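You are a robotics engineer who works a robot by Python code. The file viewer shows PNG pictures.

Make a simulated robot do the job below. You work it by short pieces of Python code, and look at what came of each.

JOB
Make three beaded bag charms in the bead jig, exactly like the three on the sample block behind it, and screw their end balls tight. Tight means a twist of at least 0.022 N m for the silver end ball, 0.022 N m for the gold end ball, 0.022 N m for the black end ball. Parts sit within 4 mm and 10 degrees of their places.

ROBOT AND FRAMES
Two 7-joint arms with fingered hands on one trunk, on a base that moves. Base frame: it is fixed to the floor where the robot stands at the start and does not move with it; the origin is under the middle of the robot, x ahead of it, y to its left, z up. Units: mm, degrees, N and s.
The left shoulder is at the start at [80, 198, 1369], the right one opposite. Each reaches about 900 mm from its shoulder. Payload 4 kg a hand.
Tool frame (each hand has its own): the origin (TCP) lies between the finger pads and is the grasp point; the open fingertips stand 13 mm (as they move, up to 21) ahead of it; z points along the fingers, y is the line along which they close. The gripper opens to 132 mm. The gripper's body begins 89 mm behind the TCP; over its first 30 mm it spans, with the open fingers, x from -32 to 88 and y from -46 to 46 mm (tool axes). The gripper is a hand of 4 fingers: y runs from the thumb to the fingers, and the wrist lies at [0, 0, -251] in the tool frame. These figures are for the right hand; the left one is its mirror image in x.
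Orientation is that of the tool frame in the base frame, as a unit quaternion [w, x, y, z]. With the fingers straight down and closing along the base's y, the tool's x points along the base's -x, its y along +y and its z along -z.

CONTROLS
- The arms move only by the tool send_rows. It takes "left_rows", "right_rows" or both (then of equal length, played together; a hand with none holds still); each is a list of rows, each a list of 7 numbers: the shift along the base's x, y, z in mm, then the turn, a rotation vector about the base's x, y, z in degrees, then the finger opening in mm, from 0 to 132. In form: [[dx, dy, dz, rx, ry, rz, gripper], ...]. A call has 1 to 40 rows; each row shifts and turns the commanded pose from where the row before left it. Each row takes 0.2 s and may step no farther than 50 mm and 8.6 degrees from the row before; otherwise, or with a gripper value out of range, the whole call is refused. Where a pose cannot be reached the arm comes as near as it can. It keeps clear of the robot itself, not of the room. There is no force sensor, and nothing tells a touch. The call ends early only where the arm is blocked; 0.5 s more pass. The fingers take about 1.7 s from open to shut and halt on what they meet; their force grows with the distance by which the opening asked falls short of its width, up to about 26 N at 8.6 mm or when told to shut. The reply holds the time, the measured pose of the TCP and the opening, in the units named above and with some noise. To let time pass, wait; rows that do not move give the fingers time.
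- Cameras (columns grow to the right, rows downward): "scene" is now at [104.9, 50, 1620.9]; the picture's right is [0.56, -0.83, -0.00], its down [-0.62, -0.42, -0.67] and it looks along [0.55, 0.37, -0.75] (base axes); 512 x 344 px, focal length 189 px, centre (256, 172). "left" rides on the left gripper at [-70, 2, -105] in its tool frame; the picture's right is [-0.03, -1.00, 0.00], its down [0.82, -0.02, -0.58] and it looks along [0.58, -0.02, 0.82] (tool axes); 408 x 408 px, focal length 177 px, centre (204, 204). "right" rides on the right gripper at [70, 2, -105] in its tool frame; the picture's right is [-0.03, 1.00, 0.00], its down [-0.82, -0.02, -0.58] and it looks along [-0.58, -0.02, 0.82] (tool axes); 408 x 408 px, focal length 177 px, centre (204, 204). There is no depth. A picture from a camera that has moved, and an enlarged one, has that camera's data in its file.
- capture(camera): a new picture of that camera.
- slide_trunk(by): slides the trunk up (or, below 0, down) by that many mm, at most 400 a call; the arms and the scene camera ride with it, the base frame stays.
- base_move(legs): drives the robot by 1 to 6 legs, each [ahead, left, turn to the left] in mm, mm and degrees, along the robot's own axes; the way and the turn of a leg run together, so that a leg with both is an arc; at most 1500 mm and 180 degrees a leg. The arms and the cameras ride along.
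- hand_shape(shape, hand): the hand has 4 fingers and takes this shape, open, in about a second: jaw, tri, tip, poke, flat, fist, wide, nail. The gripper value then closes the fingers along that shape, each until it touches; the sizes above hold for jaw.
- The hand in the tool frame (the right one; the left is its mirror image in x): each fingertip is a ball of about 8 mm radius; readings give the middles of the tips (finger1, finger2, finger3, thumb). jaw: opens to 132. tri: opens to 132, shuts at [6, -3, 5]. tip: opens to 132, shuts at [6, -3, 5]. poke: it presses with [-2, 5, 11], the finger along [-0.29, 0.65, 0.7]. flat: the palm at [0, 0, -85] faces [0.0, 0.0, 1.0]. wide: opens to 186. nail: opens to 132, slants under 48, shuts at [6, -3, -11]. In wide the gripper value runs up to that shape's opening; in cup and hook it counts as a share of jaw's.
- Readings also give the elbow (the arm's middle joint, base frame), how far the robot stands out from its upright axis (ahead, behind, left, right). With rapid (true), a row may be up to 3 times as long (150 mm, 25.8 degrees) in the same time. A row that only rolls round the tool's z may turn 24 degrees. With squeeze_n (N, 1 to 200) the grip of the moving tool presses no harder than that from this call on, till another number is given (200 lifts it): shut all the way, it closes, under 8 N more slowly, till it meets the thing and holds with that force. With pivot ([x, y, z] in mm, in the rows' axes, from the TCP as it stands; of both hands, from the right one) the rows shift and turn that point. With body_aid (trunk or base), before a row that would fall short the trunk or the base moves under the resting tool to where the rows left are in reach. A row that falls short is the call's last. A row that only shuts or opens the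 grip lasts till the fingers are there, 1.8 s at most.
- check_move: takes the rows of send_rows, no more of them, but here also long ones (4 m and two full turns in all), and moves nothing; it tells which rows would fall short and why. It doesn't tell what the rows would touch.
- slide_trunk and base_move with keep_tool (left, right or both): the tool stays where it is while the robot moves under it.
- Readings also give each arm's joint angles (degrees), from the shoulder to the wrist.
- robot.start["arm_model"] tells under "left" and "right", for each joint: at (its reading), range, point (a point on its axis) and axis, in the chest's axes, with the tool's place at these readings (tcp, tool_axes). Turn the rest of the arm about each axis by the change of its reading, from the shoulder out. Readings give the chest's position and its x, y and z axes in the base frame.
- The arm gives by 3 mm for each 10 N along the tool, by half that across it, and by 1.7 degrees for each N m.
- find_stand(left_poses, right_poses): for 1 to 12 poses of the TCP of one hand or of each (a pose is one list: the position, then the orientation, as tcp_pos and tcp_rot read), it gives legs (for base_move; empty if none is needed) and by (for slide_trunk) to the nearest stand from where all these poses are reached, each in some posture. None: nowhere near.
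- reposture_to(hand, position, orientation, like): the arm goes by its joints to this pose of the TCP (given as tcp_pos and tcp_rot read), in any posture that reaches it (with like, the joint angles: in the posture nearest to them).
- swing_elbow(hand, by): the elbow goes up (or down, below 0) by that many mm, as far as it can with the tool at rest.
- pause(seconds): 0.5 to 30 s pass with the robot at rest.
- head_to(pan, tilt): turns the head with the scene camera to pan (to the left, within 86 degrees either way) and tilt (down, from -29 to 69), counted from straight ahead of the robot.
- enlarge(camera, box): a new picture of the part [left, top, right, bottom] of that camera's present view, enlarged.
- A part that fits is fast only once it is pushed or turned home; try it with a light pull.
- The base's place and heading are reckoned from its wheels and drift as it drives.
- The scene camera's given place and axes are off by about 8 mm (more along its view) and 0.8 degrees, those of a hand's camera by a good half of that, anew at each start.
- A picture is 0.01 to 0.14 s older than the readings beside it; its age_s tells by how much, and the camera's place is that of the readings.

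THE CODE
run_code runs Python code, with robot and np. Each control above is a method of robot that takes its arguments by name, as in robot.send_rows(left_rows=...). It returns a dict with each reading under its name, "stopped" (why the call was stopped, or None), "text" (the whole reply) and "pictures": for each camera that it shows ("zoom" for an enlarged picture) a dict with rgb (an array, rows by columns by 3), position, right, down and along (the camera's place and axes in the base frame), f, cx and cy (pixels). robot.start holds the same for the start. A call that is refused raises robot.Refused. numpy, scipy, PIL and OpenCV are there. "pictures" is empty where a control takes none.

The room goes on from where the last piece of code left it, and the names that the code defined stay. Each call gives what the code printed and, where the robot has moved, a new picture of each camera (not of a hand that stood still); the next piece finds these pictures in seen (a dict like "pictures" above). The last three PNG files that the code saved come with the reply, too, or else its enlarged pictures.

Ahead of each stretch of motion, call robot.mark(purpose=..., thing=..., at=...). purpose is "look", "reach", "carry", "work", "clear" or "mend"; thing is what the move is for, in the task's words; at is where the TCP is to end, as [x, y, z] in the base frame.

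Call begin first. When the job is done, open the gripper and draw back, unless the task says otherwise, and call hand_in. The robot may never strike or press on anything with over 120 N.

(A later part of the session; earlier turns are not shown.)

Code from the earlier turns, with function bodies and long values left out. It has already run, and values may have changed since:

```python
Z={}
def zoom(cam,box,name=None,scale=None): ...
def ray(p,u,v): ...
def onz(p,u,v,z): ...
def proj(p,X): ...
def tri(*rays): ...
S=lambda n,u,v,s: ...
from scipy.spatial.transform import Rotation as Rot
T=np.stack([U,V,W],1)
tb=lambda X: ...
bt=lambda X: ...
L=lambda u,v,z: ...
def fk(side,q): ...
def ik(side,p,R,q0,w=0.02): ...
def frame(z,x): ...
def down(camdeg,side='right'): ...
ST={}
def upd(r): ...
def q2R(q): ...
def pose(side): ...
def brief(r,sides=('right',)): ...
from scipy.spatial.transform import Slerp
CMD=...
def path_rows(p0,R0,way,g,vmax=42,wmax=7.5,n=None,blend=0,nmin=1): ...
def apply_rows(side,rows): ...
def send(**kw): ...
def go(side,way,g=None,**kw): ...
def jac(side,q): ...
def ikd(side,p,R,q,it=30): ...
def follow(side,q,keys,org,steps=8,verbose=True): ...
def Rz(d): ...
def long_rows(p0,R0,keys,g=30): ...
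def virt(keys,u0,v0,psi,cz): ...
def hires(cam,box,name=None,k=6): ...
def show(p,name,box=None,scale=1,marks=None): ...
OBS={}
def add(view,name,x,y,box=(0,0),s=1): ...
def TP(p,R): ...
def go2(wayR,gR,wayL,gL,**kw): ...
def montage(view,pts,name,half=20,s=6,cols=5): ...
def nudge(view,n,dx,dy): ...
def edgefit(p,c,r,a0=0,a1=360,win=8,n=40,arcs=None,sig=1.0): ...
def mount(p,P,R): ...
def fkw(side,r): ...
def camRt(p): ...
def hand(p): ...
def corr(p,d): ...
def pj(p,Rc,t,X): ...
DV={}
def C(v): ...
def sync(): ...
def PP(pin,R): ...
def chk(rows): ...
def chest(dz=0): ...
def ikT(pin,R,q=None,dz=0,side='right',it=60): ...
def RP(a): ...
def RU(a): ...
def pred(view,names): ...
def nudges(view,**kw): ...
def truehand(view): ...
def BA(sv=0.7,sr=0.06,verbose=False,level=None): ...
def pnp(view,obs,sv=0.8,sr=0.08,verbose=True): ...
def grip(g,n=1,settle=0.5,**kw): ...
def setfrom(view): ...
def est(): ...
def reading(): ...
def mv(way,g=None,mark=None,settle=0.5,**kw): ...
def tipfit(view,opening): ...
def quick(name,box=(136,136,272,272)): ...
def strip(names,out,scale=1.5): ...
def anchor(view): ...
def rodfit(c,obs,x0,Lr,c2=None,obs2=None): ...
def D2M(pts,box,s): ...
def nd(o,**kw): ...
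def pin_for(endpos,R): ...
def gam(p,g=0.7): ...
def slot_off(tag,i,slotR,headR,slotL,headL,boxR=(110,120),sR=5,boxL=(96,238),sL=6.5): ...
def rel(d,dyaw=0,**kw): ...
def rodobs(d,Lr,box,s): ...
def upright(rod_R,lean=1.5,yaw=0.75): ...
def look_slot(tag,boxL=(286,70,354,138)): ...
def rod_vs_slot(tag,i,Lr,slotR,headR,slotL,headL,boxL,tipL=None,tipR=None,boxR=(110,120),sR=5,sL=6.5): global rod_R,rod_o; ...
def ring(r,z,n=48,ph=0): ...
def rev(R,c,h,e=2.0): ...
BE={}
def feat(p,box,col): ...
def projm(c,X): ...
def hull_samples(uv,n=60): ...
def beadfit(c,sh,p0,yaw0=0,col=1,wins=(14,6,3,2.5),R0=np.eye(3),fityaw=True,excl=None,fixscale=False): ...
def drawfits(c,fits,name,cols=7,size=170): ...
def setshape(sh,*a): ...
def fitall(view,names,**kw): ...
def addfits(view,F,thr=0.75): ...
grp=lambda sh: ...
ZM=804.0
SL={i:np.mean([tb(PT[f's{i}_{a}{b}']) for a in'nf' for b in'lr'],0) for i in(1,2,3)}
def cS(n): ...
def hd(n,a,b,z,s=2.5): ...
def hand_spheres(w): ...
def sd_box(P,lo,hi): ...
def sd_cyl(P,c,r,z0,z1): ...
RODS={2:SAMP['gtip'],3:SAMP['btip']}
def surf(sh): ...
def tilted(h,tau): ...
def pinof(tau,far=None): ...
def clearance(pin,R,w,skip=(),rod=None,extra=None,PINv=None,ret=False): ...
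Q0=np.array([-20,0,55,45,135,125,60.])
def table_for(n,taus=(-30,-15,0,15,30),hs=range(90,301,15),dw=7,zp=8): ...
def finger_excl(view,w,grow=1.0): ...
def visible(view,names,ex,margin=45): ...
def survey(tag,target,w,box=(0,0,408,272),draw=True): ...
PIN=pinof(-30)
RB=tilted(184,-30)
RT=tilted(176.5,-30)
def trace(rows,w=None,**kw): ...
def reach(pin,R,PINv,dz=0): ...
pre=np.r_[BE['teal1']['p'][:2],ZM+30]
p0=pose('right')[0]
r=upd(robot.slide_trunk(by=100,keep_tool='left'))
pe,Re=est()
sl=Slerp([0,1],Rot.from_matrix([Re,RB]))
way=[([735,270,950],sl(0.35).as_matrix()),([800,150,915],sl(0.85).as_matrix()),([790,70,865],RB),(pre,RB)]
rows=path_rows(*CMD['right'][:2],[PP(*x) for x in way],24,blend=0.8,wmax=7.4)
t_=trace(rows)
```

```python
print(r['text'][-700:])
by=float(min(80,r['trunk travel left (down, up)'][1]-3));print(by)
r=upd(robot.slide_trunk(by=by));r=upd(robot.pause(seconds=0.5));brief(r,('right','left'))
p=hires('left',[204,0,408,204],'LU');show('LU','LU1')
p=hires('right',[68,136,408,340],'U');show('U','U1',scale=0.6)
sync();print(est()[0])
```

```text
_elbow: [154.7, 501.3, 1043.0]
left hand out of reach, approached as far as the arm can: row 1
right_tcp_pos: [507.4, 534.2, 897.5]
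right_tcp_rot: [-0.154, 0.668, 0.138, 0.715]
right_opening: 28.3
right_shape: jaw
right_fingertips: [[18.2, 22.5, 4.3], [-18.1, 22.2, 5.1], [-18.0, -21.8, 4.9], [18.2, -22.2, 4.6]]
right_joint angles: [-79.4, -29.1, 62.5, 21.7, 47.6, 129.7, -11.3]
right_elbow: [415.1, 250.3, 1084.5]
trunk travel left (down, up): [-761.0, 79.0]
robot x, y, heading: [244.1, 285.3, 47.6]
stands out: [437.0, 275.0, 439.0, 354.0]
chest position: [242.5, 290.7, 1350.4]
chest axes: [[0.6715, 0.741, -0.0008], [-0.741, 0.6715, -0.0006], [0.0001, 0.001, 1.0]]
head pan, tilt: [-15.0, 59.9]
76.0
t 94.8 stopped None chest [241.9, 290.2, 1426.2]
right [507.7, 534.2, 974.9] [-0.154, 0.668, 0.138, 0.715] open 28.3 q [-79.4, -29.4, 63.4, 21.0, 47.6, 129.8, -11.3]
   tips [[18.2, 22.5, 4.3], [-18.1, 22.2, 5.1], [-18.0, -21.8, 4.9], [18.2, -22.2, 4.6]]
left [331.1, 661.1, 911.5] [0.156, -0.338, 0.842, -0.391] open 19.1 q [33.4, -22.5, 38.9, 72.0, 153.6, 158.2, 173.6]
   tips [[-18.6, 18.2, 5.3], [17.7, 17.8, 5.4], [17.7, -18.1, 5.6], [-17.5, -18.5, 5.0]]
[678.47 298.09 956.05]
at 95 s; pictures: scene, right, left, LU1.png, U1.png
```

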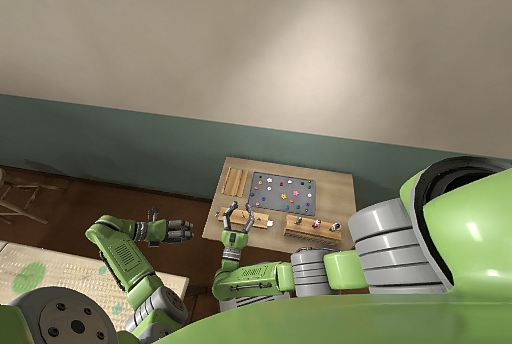

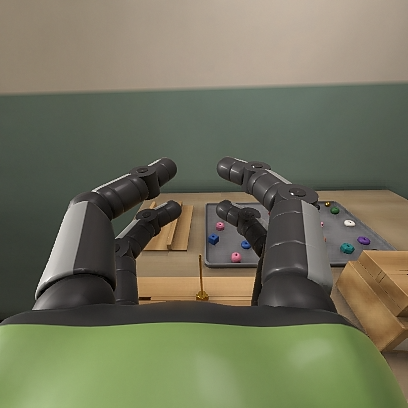

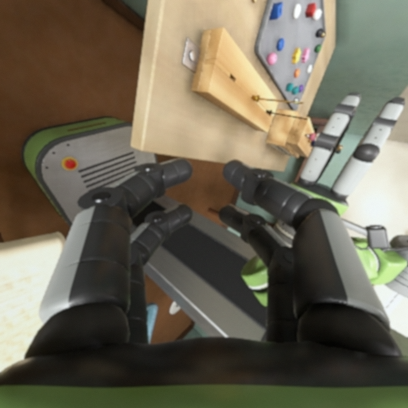

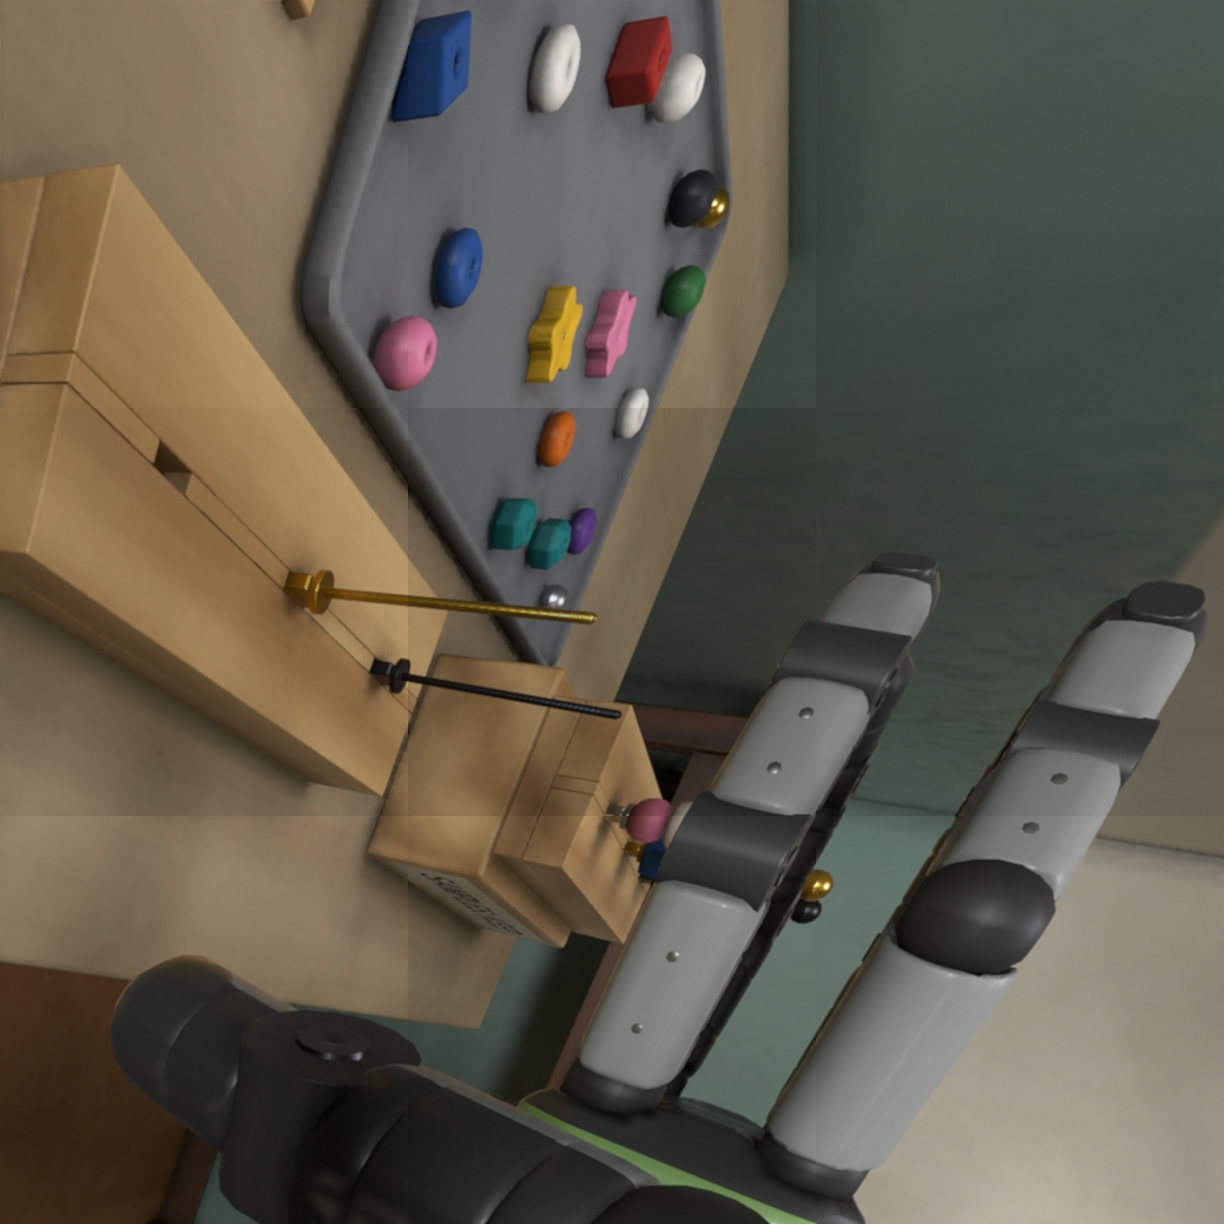

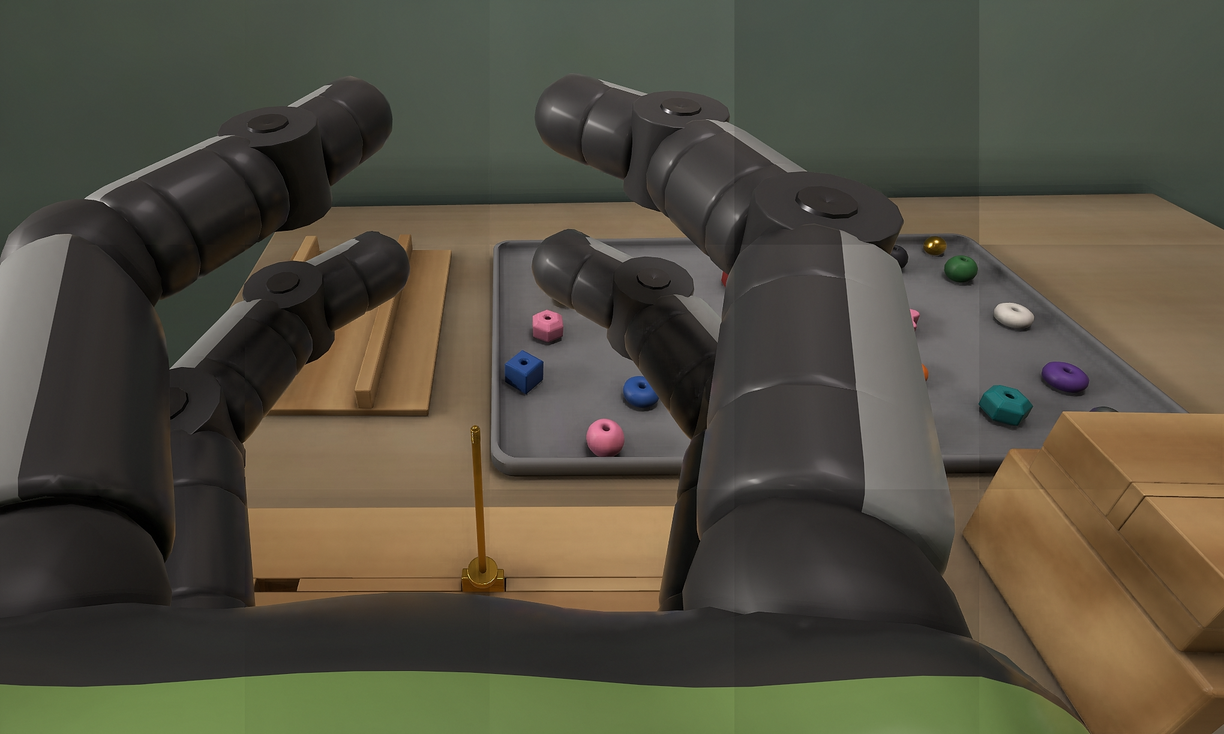

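```python
DV['LU']=np.zeros(6)
OBS['LU']=dict(jig_fl=(119,165),jig_nl=(27,553),s1_nl=(153,462),s1_fl=(161,439),s1_fr=(192,472),s1_nr=(186,497))
pnp('LU',OBS['LU'],sv=1,sr=0.1)
FL=fitall('LU',['blueD','pinkR','orange','green','white1','white2','blueC','red','ystar','pstar','teal2'],wins=(8,5,3,2));drawfits(C('LU'),FL,'fits2',cols=11,size=110);addfits('LU',FL,0.7)
BA(sv=1.0,sr=0.08,verbose=['c_orange','c_blueD','c_green','s1_nl','c_white1'])
pe,Re=est();sl=Slerp([0,1],Rot.from_matrix([Re,RB]))
way=[([745,255,955],sl(0.35).as_matrix()),([800,150,915],sl(0.85).as_matrix()),([790,70,865],RB),(pre,RB)]
rows=path_rows(*CMD['right'][:2],[PP(*x) for x in way],24,blend=0.8,wmax=7.4);ok=chk(rows);print(len(rows),ok,min(trace(rows)))
if ok and min(trace(rows))[0]>10:
    r=send(right_rows=rows);r=upd(robot.pause(seconds=0.5));brief(r)
    X,f=survey('V',  'teal1',24,box=(0,0,408,340));show('V','V1',scale=0.5)
```

```text
pnp LU [-0.66 -0.08  0.74 -0.05 -0.05 -0.03] rms 1.10 max 2.1
dR [ 4.03  4.03 -6.13  0.15  0.27 -0.48] sd [0.26 0.33 0.63 0.09 0.06 0.12] dL [-2.03  0.32  0.98  0.15  0.28 -0.15]
A rms 0.48 max 1.7 [ 0.92  0.3  -0.05  0.    0.06 -0.  ]
B rms 0.48 max 1.3 [-1.28 -0.27 -0.02  0.02 -0.07  0.02]
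LB rms 0.82 max 2.2 [ 0.07  0.11 -0.2   0.01  0.01  0.01]
C rms 0.45 max 1.4 [-0.46 -0.   -0.63  0.01 -0.04  0.  ]
D rms 0.94 max 2.4 [ 0.1  -0.42 -0.71 -0.    0.03 -0.04]
G rms 0.27 max 0.6 [ 1.39 -0.56  0.37  0.01  0.02 -0.  ]
N rms 0.42 max 0.8 [-0.15 -0.19  0.5  -0.02  0.05  0.02]
LN rms 0.57 max 1.7 [-0.04  0.08 -0.37 -0.01 -0.   -0.  ]
T rms 0.24 max 0.5 [-0.51  0.21 -0.47 -0.01 -0.05 -0.01]
LT rms 0.35 max 0.9 [ 0.19 -0.33 -0.07 -0.03  0.03  0.04]
LU rms 0.62 max 2.0 [-0.45  0.18  0.84  0.03 -0.02 -0.06]
c_blueD [790.42 225.22 808.41] [0.68 0.62 0.77]
c_green [893.25  11.8  811.34] [1.35 0.98 0.81]
c_orange [804.8   89.44 808.45] [0.95 0.84 0.77]
c_white1 [850.1    7.34 808.51] [1.26 1.02 0.79]
s1_nl [677.02 376.27 827.53] [0.59 0.58 0.7 ]
right hand would fall short: row 8, 9, 10, 11, 12, 13, 14, 15, 16, 17, 18, 19, 20, 21, 22, 23, 24, 25, 26 (row 8: the arm would meet the other arm; short by 7.0 mm and 5.0 degrees; another posture of the arm reaches the last pose; with body_aid the robot looks for a place from which the rows are in reach)
right fingertips at the last pose, as now bent (base frame): [[661.0, 360.0, 851.0], [689.0, 374.0, 833.0], [709.0, 335.0, 833.0], [681.0, 321.0, 851.0]]
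27 False (15, 'teal1')
at 95 s; pictures: scene, fits2.png
```

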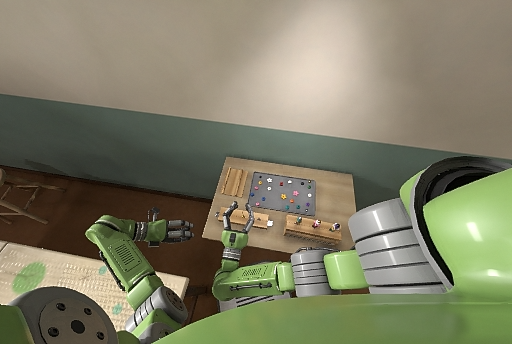

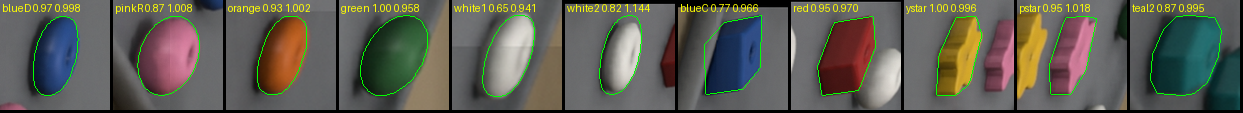

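```python
cands=[]
for a_,s1 in(([790,290,950],0.3),([800,290,930],0.4),([820,280,940],0.3),([770,300,945],0.45),([840,290,930],0.5)):
    for b_,s2 in(([840,180,900],0.85),([830,200,890],0.95)):
        way=[(a_,sl(s1).as_matrix()),(b_,sl(s2).as_matrix()),([795,75,865],RB),(pre,RB)]
        rows=path_rows(*CMD['right'][:2],[PP(*x) for x in way],24,blend=0.8,wmax=7.4)
        t_=robot.check_move(right_rows=rows)['text'];ok='every row' in t_
        print(a_,b_,len(rows),ok,min(trace(rows)),'' if ok else t_[t_.find('('):][:70])
        if ok and min(trace(rows))[0]>10: cands.append(rows)
```

```text
[790, 290, 950] [840, 180, 900] 27 False (15, 'teal1') (row 6: the arm would meet the other arm; short by 7.0 mm and 4.0 degr
[790, 290, 950] [830, 200, 890] 29 False (15, 'teal1') (row 6: the arm would meet the other arm; short by 7.0 mm and 4.0 degr
[800, 290, 930] [840, 180, 900] 27 False (7, 'rod2') (row 6: the arm would meet the other arm; short by 5.0 mm and 3.0 degr
[800, 290, 930] [830, 200, 890] 29 False (7, 'rod2') (row 6: the arm would meet the other arm; short by 5.0 mm and 3.0 degr
[820, 280, 940] [840, 180, 900] 27 True (15, 'rod2') 
[820, 280, 940] [830, 200, 890] 29 True (15, 'rod2') 
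[770, 300, 945] [840, 180, 900] 27 False (15, 'rod2') (row 7: the arm would meet the other arm; short by 9.0 mm and 7.0 degr
[770, 300, 945] [830, 200, 890] 29 False (15, 'rod2') (row 7: the arm would meet the other arm; short by 9.0 mm and 7.0 degr
[840, 290, 930] [840, 180, 900] 27 False (11, 'rod2') (row 6: the arm would meet the other arm; short by 7.0 mm and 4.0 degr
[840, 290, 930] [830, 200, 890] 29 False (11, 'rod2') (row 6: the arm would meet the other arm; short by 7.0 mm and 4.0 degr
at 95 s; pictures: scene
```

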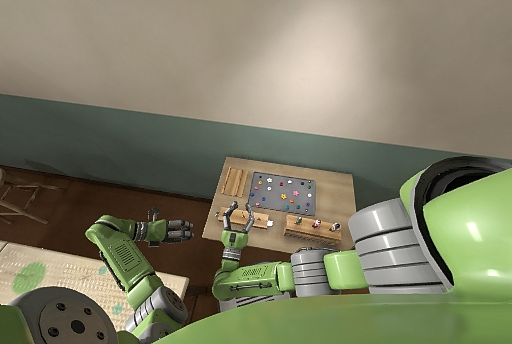

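```python
import inspect
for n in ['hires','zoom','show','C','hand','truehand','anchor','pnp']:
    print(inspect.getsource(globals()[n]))
rows=cands[0]
assert chk(rows)
robot.mark(purpose='reach',thing='teal hex bead',at=[float(x) for x in PP((779.5,58.3,812),RB)[0]])
r=send(right_rows=rows); r=upd(robot.pause(seconds=0.5)); brief(r)
X,f=survey('V','teal1',24,box=(0,0,408,340))
```

```text
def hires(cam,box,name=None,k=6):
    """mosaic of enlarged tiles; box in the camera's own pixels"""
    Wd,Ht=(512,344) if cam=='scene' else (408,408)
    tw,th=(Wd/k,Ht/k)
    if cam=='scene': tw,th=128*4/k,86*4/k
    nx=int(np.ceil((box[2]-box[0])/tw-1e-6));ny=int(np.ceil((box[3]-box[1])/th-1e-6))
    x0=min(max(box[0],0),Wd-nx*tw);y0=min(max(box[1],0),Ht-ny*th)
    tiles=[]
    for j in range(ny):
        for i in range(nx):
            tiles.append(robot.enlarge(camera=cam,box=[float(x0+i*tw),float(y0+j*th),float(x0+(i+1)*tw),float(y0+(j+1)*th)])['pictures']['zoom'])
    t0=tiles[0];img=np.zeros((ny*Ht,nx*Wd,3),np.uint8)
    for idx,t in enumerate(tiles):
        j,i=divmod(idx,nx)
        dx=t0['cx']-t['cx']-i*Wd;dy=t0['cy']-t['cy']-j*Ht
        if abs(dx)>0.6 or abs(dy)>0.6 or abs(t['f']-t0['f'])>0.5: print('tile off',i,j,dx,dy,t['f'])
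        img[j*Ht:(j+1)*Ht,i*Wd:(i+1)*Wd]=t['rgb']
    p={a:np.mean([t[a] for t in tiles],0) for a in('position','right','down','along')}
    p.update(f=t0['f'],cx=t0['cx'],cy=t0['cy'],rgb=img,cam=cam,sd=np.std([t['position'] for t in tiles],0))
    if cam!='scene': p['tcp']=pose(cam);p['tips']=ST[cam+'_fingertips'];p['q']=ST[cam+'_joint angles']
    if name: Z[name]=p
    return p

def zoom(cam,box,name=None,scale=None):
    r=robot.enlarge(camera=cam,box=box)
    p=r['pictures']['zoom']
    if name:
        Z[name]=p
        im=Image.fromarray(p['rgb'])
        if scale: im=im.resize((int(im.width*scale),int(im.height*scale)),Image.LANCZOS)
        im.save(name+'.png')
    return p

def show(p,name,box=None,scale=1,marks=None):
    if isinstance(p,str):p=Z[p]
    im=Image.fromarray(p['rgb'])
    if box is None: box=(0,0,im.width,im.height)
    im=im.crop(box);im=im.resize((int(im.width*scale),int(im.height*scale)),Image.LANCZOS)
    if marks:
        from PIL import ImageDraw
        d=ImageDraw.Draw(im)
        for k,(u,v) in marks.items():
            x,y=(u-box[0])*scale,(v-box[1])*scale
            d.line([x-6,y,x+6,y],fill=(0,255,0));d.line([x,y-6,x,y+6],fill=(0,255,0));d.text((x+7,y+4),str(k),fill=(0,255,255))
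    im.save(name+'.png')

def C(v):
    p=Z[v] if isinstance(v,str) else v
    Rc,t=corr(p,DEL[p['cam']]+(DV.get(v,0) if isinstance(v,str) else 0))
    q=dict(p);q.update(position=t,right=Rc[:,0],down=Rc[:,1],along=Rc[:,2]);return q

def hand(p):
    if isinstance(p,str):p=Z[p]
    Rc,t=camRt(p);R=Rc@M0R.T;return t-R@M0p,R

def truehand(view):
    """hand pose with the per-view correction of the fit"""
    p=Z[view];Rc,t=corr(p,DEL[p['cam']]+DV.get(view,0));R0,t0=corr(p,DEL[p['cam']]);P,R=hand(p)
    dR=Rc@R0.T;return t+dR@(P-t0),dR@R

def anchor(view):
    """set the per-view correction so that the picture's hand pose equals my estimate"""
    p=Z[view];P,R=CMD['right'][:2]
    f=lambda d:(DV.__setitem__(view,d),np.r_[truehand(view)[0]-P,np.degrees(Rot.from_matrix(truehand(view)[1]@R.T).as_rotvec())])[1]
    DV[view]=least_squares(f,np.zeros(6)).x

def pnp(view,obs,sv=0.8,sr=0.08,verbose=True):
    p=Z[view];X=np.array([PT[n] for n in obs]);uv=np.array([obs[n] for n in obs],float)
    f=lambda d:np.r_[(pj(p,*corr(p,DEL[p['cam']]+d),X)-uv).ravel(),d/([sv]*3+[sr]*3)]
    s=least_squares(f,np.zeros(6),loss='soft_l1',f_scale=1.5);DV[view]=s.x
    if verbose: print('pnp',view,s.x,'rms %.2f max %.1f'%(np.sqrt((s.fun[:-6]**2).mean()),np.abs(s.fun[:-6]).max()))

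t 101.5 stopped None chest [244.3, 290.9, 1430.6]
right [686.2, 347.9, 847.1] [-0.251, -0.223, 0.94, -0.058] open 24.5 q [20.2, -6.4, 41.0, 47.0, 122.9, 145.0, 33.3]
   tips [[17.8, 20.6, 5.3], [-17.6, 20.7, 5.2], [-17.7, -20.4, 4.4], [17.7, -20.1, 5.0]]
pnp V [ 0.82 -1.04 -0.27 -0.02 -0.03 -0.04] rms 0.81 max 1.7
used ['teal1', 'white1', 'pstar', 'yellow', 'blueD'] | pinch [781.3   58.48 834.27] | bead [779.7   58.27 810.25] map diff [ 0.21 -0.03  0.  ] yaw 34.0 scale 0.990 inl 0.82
at 102 s; pictures: scene, right, fits.png
```

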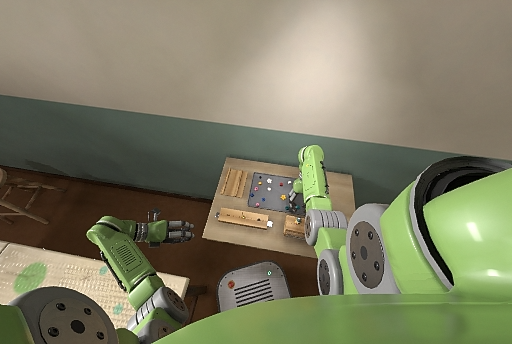

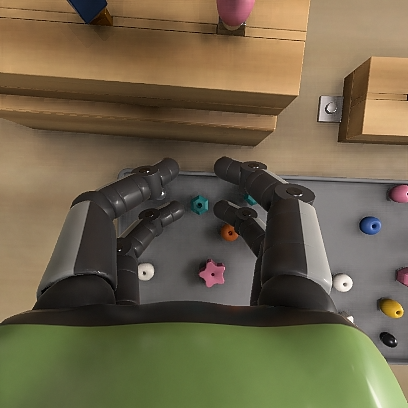

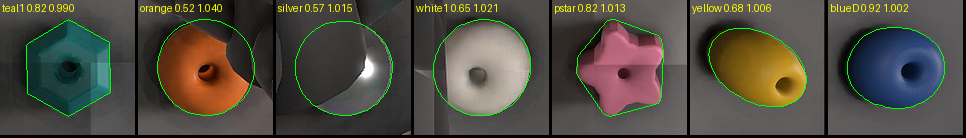

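```python
print(clearance(np.r_[X[:2],812.5],RB,24,skip=('teal1',),ret=True))
r=mv([(np.r_[X[:2],812.6],RB)],g=24,settle=0.5)
hires('right',[136,136,272,272],'V2');anchor('V2');show('V2','v2')
print(est())
```

```text
{'teal2': np.float64(8.700444577153451), 'orange': np.float64(8.120711913586817), 'purple': np.float64(5.476880725150673), 'silver': np.float64(5.397628074397076), 'white1': np.float64(42.26290626542453), 'pstar': np.float64(44.59812614754606), 'ystar': np.float64(29.345587846503705), 'green': np.float64(79.47851370045846), 'blackR': np.float64(95.47818139825328), 'rim': np.float64(14.112988015176061), 'block': np.float64(15.002139465717779), 'samples': np.float64(31.46037504805888), 'jig': np.float64(95.52241373778912), 'rack': np.float64(214.03881211643105), 'wall': np.float64(67.6506503328834), 'rod2': np.float64(193.108006511847), 'rod3': np.float64(133.63705137437555)}
t 102.9 rows 2 read [780.9   58.57 814.59] diff [1.2  0.31 1.99] rot [ 0.04 -0.1  -0.03] open 24.3 q [20.1, -3.1, 34.9, 47.2, 126.9, 139.8, 37.4]
(array([779.7 ,  58.27, 812.6 ]), array([[-0.86, -0.07, -0.5 ],
       [-0.06,  1.  , -0.03],
       [ 0.5 ,  0.  , -0.87]]))
at 103 s; pictures: scene, right, v2.png
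```

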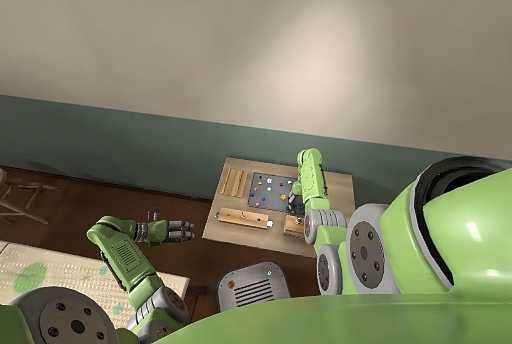

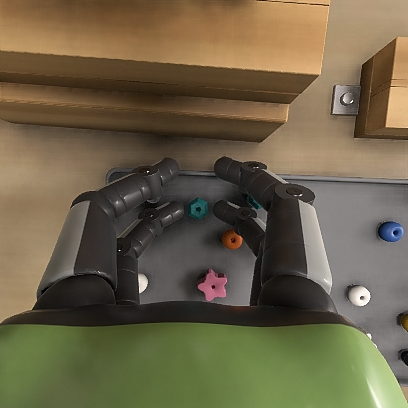

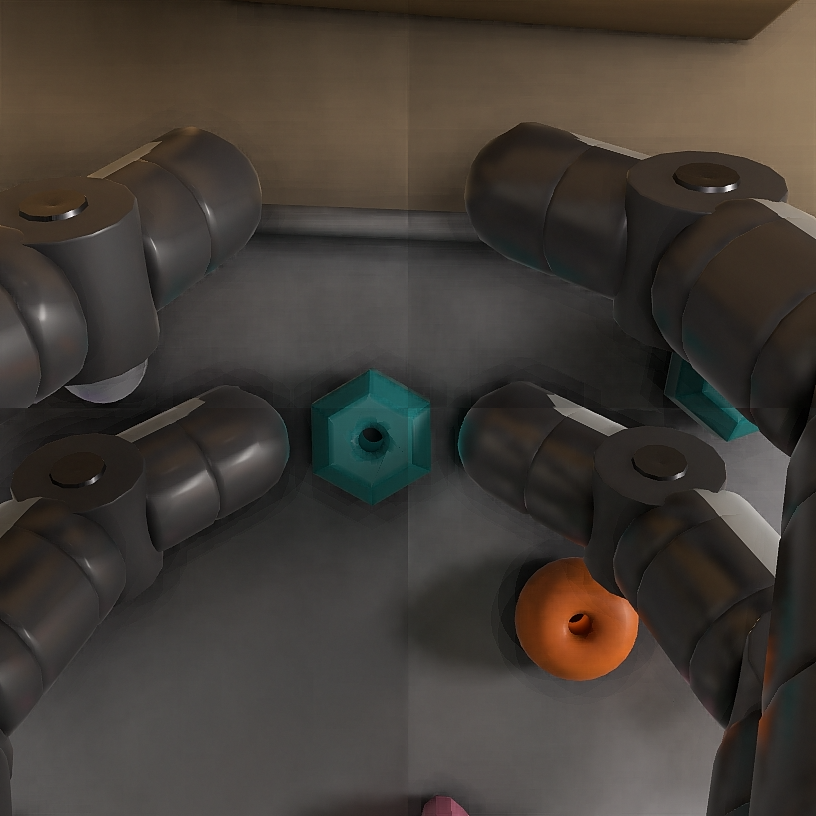

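```python
X,f=survey('V2','teal1',24,box=(0,68,408,340))
c=C('V2');P,R=truehand('V2')
print([proj(c,P+R@np.array([-18,y,5.])) for y in(-12,12)],proj(c,bt(X)))
```

```text
pnp V2 [ 0.54 -0.14 -0.34 -0.02 -0.04  0.  ] rms 0.83 max 1.7
used ['teal1', 'pstar', 'white2', 'blueD'] | pinch [780.1   58.91 814.62] | bead [779.77  58.3  810.25] map diff [ 0.28 -0.    0.  ] yaw 33.9 scale 0.984 inl 0.77
[array([1104.43,  851.63]), array([1278.91,  849.56])] [1188.59  844.2 ]
at 103 s; pictures: fits.png
```

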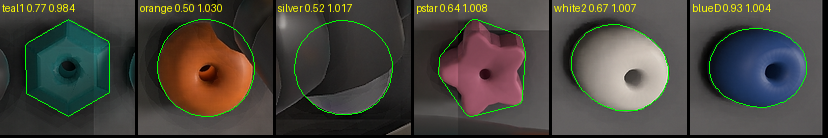

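```python
pe,Re=est()
d=T@(np.r_[X[:2],812.7]-pe)
r=send(right_rows=[[*map(float,d),0,0,0,24],[0,0,0,0,0,0,24],[0,0,0,0,0,0,11.5]],squeeze_n=3)
print(r['clock'],r['right_opening'],r['right_fingertips'])
r=upd(robot.pause(seconds=0.5));brief(r)
hires('right',[136,136,272,272],'V3');anchor('V3');show('V3','v3')
```

```text
104.6 14.8 [[17.9, 10.2, 2.7], [-17.7, 15.3, 3.8], [-17.4, -15.6, 4.2], [18.2, -11.5, 3.6]]
t 105.2 stopped None chest [241.9, 291.0, 1430.7]
right [686.9, 347.7, 827.1] [-0.25, -0.222, 0.941, -0.057] open 13.5 q [20.2, -3.1, 34.6, 47.5, 127.2, 139.3, 37.6]
   tips [[17.9, 10.2, 2.7], [-17.7, 15.3, 3.8], [-17.4, -15.6, 4.2], [18.3, -10.5, 4.3]]
at 106 s; pictures: scene, right, v3.png
```

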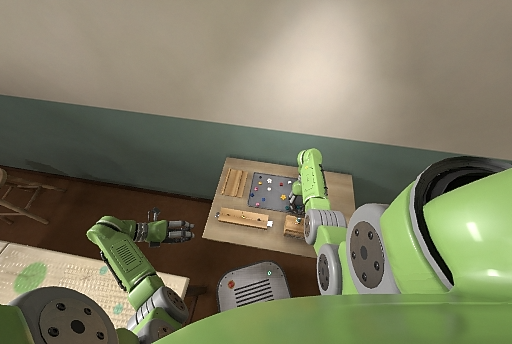

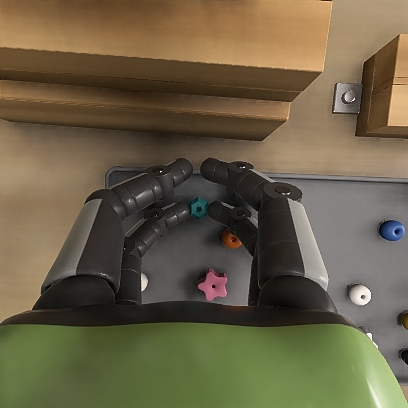

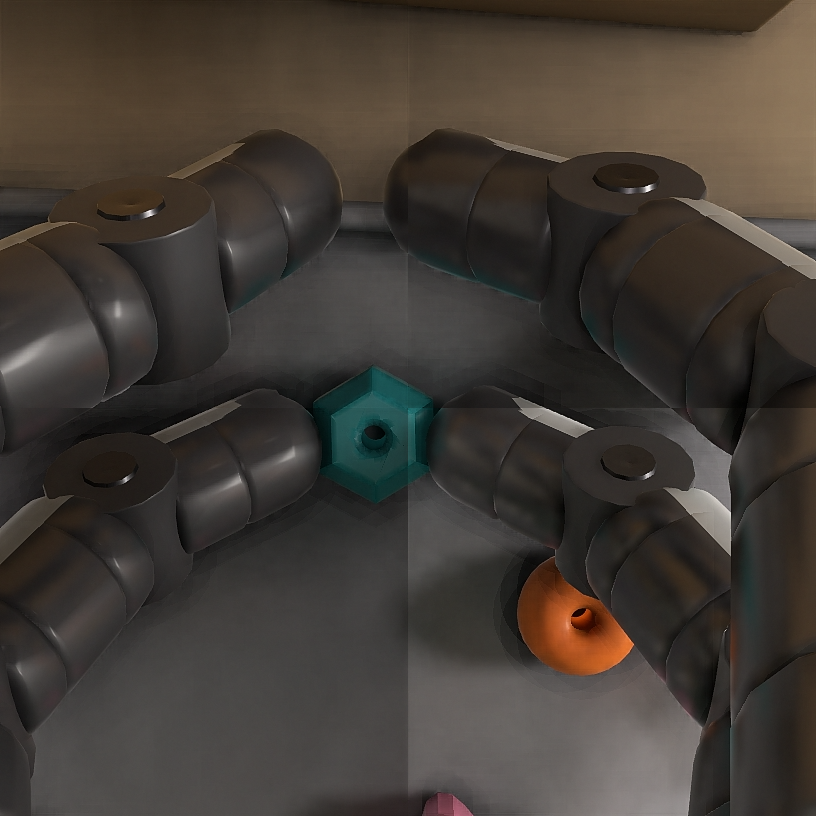

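```python
X,f=survey('V3','teal1',12,box=(0,68,408,340))
r=robot.capture(camera='right');print(r['text'][:900])
```

```text
pnp V3 [ 1.28 -0.75  0.13 -0.02  0.01 -0.05] rms 0.55 max 0.9
used ['white2', 'blueD'] | pinch [781.17  58.7  813.52] | bead [780.42  58.35 810.25] map diff [0.93 0.05 0.  ] yaw 34.8 scale 0.976 inl 0.58
taken
at 106 s; pictures: fits.png
```

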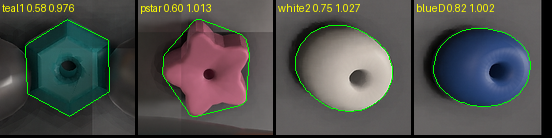

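```python
pe,Re=est()
goal=PP((680,228.6,915),RT)[0]
robot.mark(purpose='carry',thing='teal hex bead',at=[float(x) for x in goal])
r=mv([(pe+[0,2,30],Re)],n=4,settle=0.5)
hires('right',[136,136,272,272],'V4');anchor('V4');show('V4','v4');brief(r)
```

```text
t 108.1 rows 4 read [781.43  60.53 840.35] diff [ 0.26 -0.17 -3.17] rot [-0.07  0.66  0.09] open 12.4 q [19.9, -7.2, 42.2, 47.2, 121.5, 146.9, 32.1]
t 108.1 stopped None chest [243.1, 290.7, 1431.3]
right [686.5, 350.3, 853.7] [-0.253, -0.223, 0.94, -0.059] open 12.4 q [19.9, -7.2, 42.2, 47.2, 121.5, 146.9, 32.1]
   tips [[17.6, 13.7, 4.7], [-17.7, 14.1, 5.4], [-18.3, -14.4, 4.8], [18.8, -14.7, 4.9]]
at 108 s; pictures: scene, right, v4.png
```

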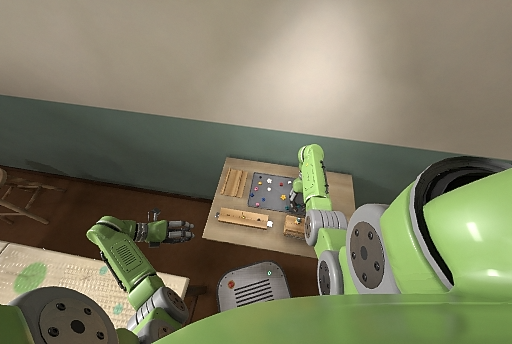

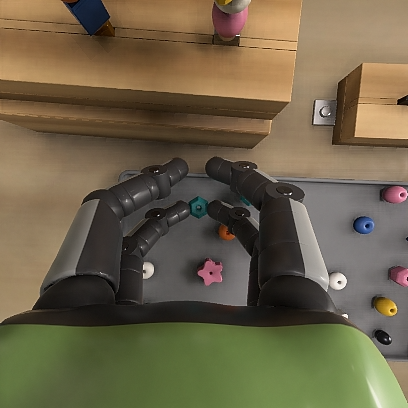

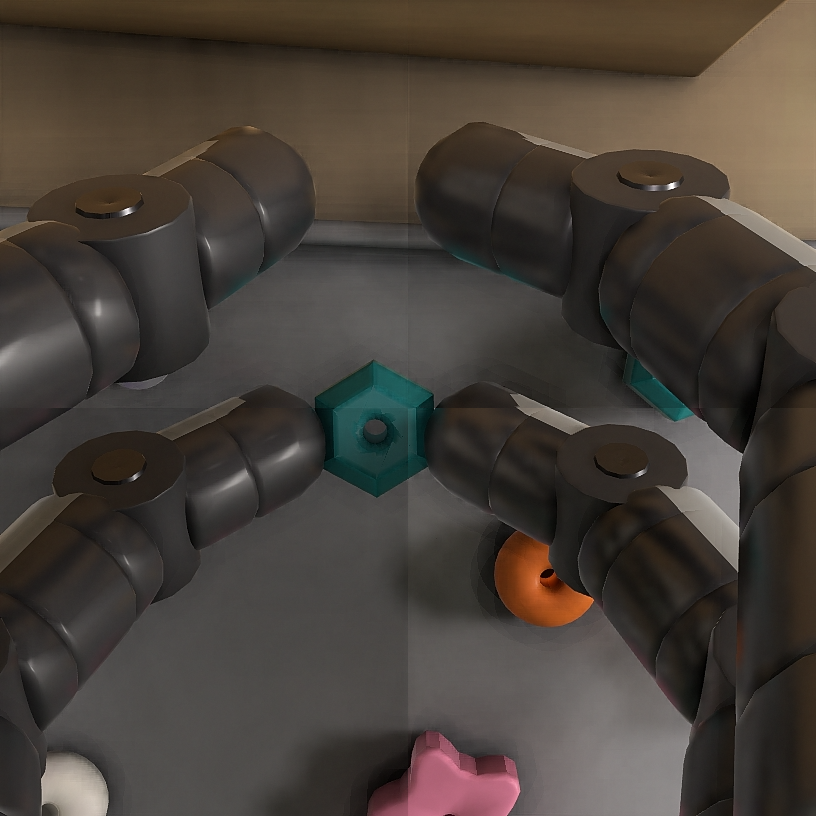

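```python
BE['teal1']['on']=False
pe,Re=est()
way=[((778,120,885),tilted(181.5,-30)),((735,205,922),tilted(178,-30)),((694,228.6,918),RT)]
rows=path_rows(*CMD['right'][:2],[PP(*x) for x in way],CMD['right'][2],vmax=30,blend=1.0)
print(len(rows),trace(rows,rod=3),chk(rows))
```

```text
10 [(17, 'block'), (16, 'block'), (16, 'block'), (16, 'block'), (15, 'block'), (17, 'block'), (17, 'block'), (19, 'block'), (22, 'block'), (30, 'block'), (40, 'block'), (48, 'block'), (53, 'block'), (60, 'block'), (64, 'block'), (58, 'rod2'), (53, 'rod2'), (45, 'rod2'), (41, 'rod2'), (38, 'rod2')] True
at 108 s; pictures: scene
```

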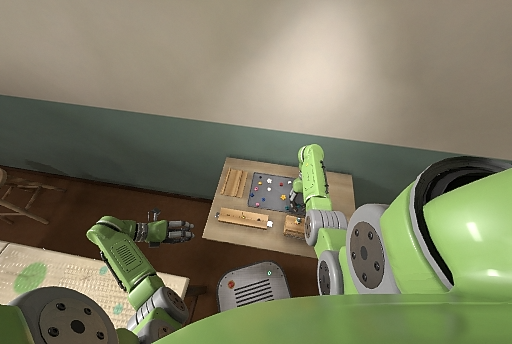

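```python
r=send(right_rows=rows);r=upd(robot.pause(seconds=0.5));brief(r)
hires('right',[136,136,272,272],'V5');anchor('V5');
c=C('V5');show('V5','v5',marks={'tip3':proj(c,bt(RODS[3]))})
hires('left',[272,68,408,204],'L5');DV['L5']=DV['LU'].copy();cl=C('L5')
show('L5','l5',marks={'tip3':proj(cl,bt(RODS[3])),'tip2':proj(cl,bt(RODS[2])),'pin':proj(cl,bt(est()[0]))})
print(tb(cl['position']),T.T@cl['along'],T.T@cl['right'],T.T@cl['down'])
```

```text
t 111.0 stopped None chest [243.4, 291.6, 1432.5]
right [538.7, 471.8, 926.3] [-0.26, -0.161, 0.951, -0.044] open 12.1 q [-6.0, -27.6, 70.6, 45.9, 136.2, 150.4, 66.1]
   tips [[17.6, 13.7, 4.7], [-17.7, 14.1, 5.4], [-18.3, -14.4, 4.8], [18.8, -14.7, 4.9]]
[594.29 583.44 977.47] [-0.31 -0.8  -0.51] [ 0.26 -0.59  0.76] [-0.91  0.1   0.39]
at 111 s; pictures: scene, right, v5.png, l5.png
```

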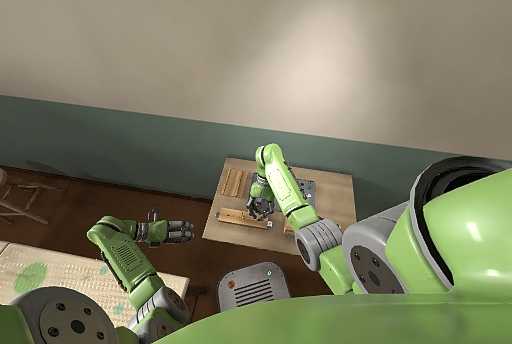

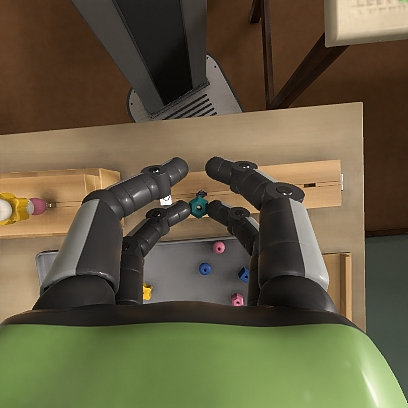

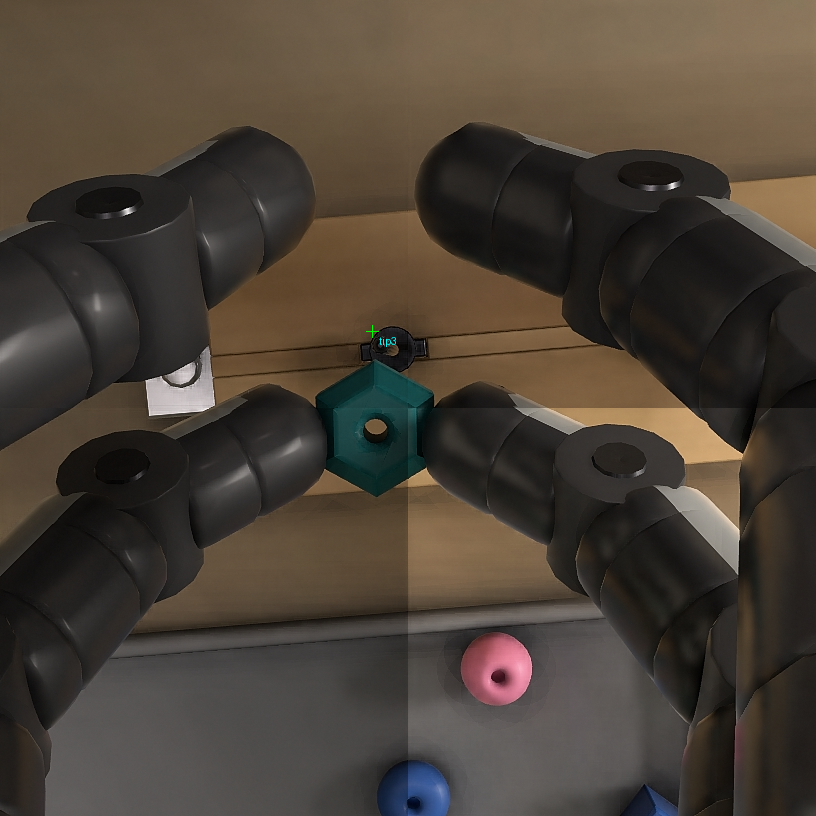

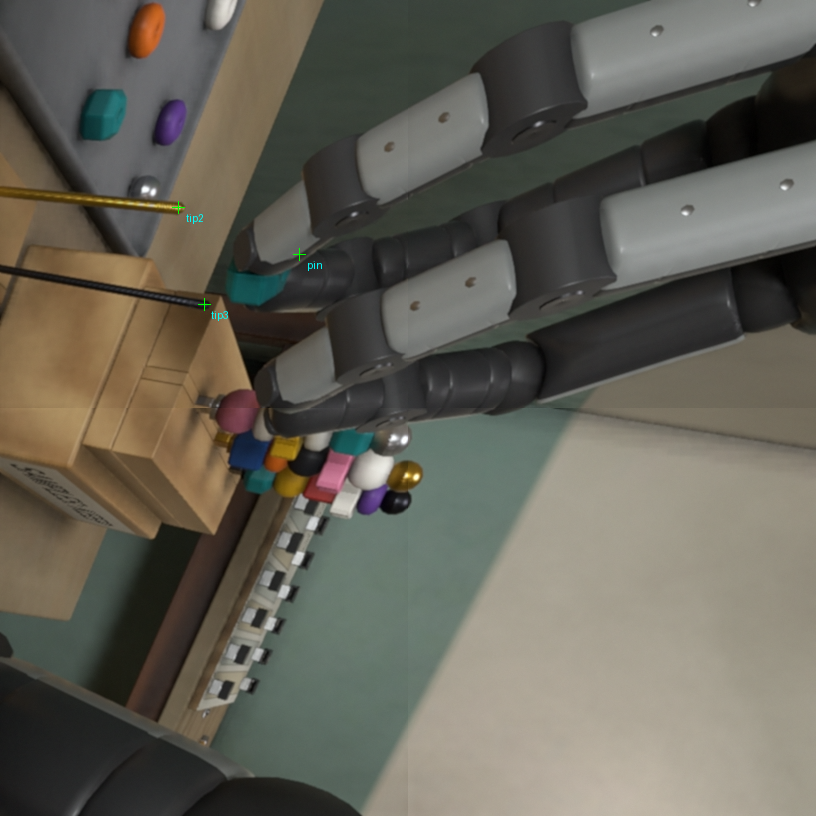

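```python
X,f=survey('V5','pinkR',12,box=(0,68,408,340))
print(sync());setfrom('V5')
c=C('V5');uv=proj(c,bt(RODS[3]));x,y=map(int,uv)
Z['V5g']=dict(Z['V5'],rgb=(255*(Z['V5']['rgb']/255.)**0.55).astype(np.uint8))
show('V5g','v5',box=(x-90,y-50,x+90,y+170),scale=4,marks={'t':uv,'c':proj(c,bt([*SL[3][:2],836]))});print(x-90,y-50)
Z['L5g']=dict(Z['L5'],rgb=(255*(Z['L5']['rgb']/255.)**0.6).astype(np.uint8))
show('L5g','l5',box=(170,210,350,350),scale=5,marks={'tip3':proj(cl,bt(RODS[3])),'pin':proj(cl,bt(est()[0]))})
```

```text
pnp V5 [-0.08  0.04 -0.84 -0.02  0.    0.02] rms 0.62 max 1.2
used ['pinkH', 'blueD', 'pinkR'] | pinch [691.14 227.38 913.72] | bead [758.51 247.28 811.4 ] map diff [ 0.48 -0.11  0.  ] yaw -0.0 scale 1.022 inl 1.00
(array([691.13, 227.45, 912.87]), array([[-0.86,  0.06, -0.51],
       [ 0.05,  1.  ,  0.03],
       [ 0.51, -0.  , -0.86]]))
1106 708
at 111 s; pictures: fits.png, v5.png, l5.png
```

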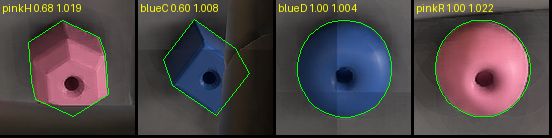

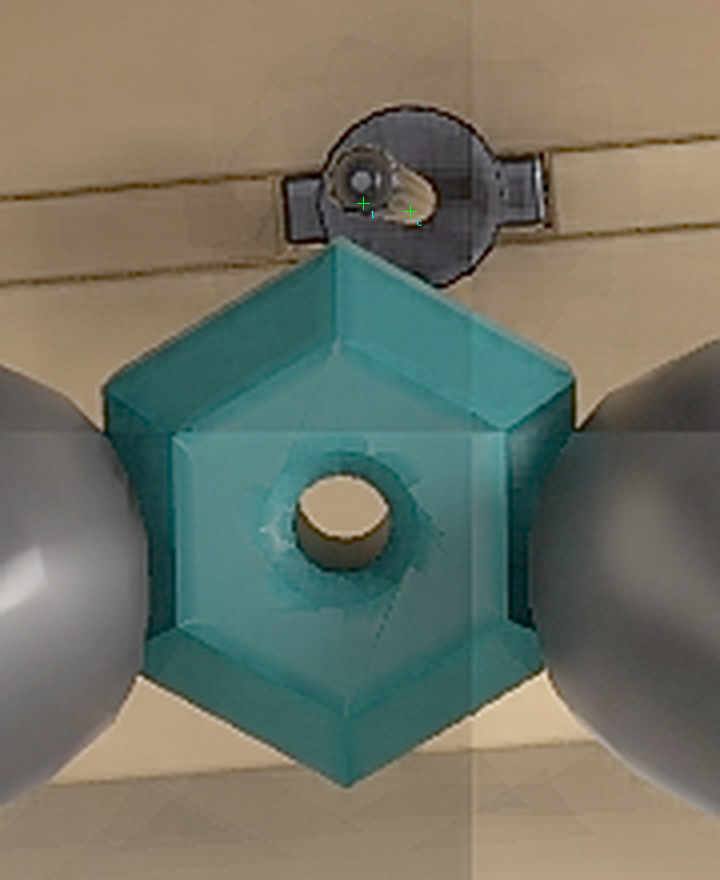

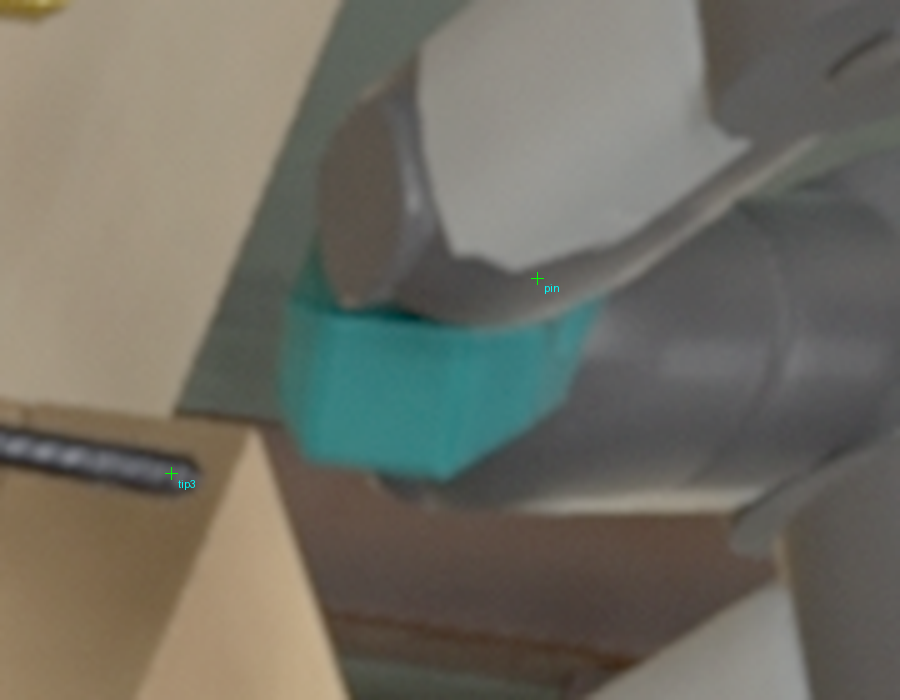

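```python
c=C('V5')
tipX=tb(onz(c,1196.5,753,900.5));colX=tb(onz(c,1208.5,757.3,836))
pe,Re=est()
hb=tb(onz(c,1191.75,830,pe[2]-7.5));ht=tb(onz(c,1191.75,838.5,pe[2]+2.5))
print(tipX,colX,hb,ht,pe)
def gshow(view,name,cen,half=(90,110),s=4,g=0.55,marks=None):
    x,y=map(int,cen);p=Z[view];box=(x-half[0],y-half[1],x+half[0],y+half[1])
    q=dict(p,rgb=(255*(p['rgb']/255.)**g).astype(np.uint8));show(q,name,box=box,scale=s,marks=marks);GB[view]=(box[0],box[1],s);return box
GB={}
def px(view,x,y): b=GB[view];return np.array([b[0]+x/b[2],b[1]+y/b[2]])
d=np.r_[(tipX-hb)[:2],0.5];print(d)
r=rel(d,n=3)
hires('right',[136,136,272,272],'V6');anchor('V6');gshow('V6','v6',(375,420))
hires('left',[272,68,340,136],'L6');DV['L6']=DV['LU'].copy();gshow('L6','l6',(250,290),half=(90,70),s=5)
```

```text
[678.08 228.57 900.5 ] [680.4  228.68 836.  ] [688.99 227.27 906.22] [689.23 227.64 916.22] [691.14 227.38 913.72]
[-10.91   1.3    0.5 ]
t 112.6 rows 3 read [680.67 229.18 913.83] diff [ 0.43  0.5  -0.39] rot [-0.17  0.18  0.18] open 11.2 q [-7.1, -29.6, 70.8, 48.1, 136.7, 150.4, 67.4]
at 113 s; pictures: scene, right, v6.png, l6.png
```

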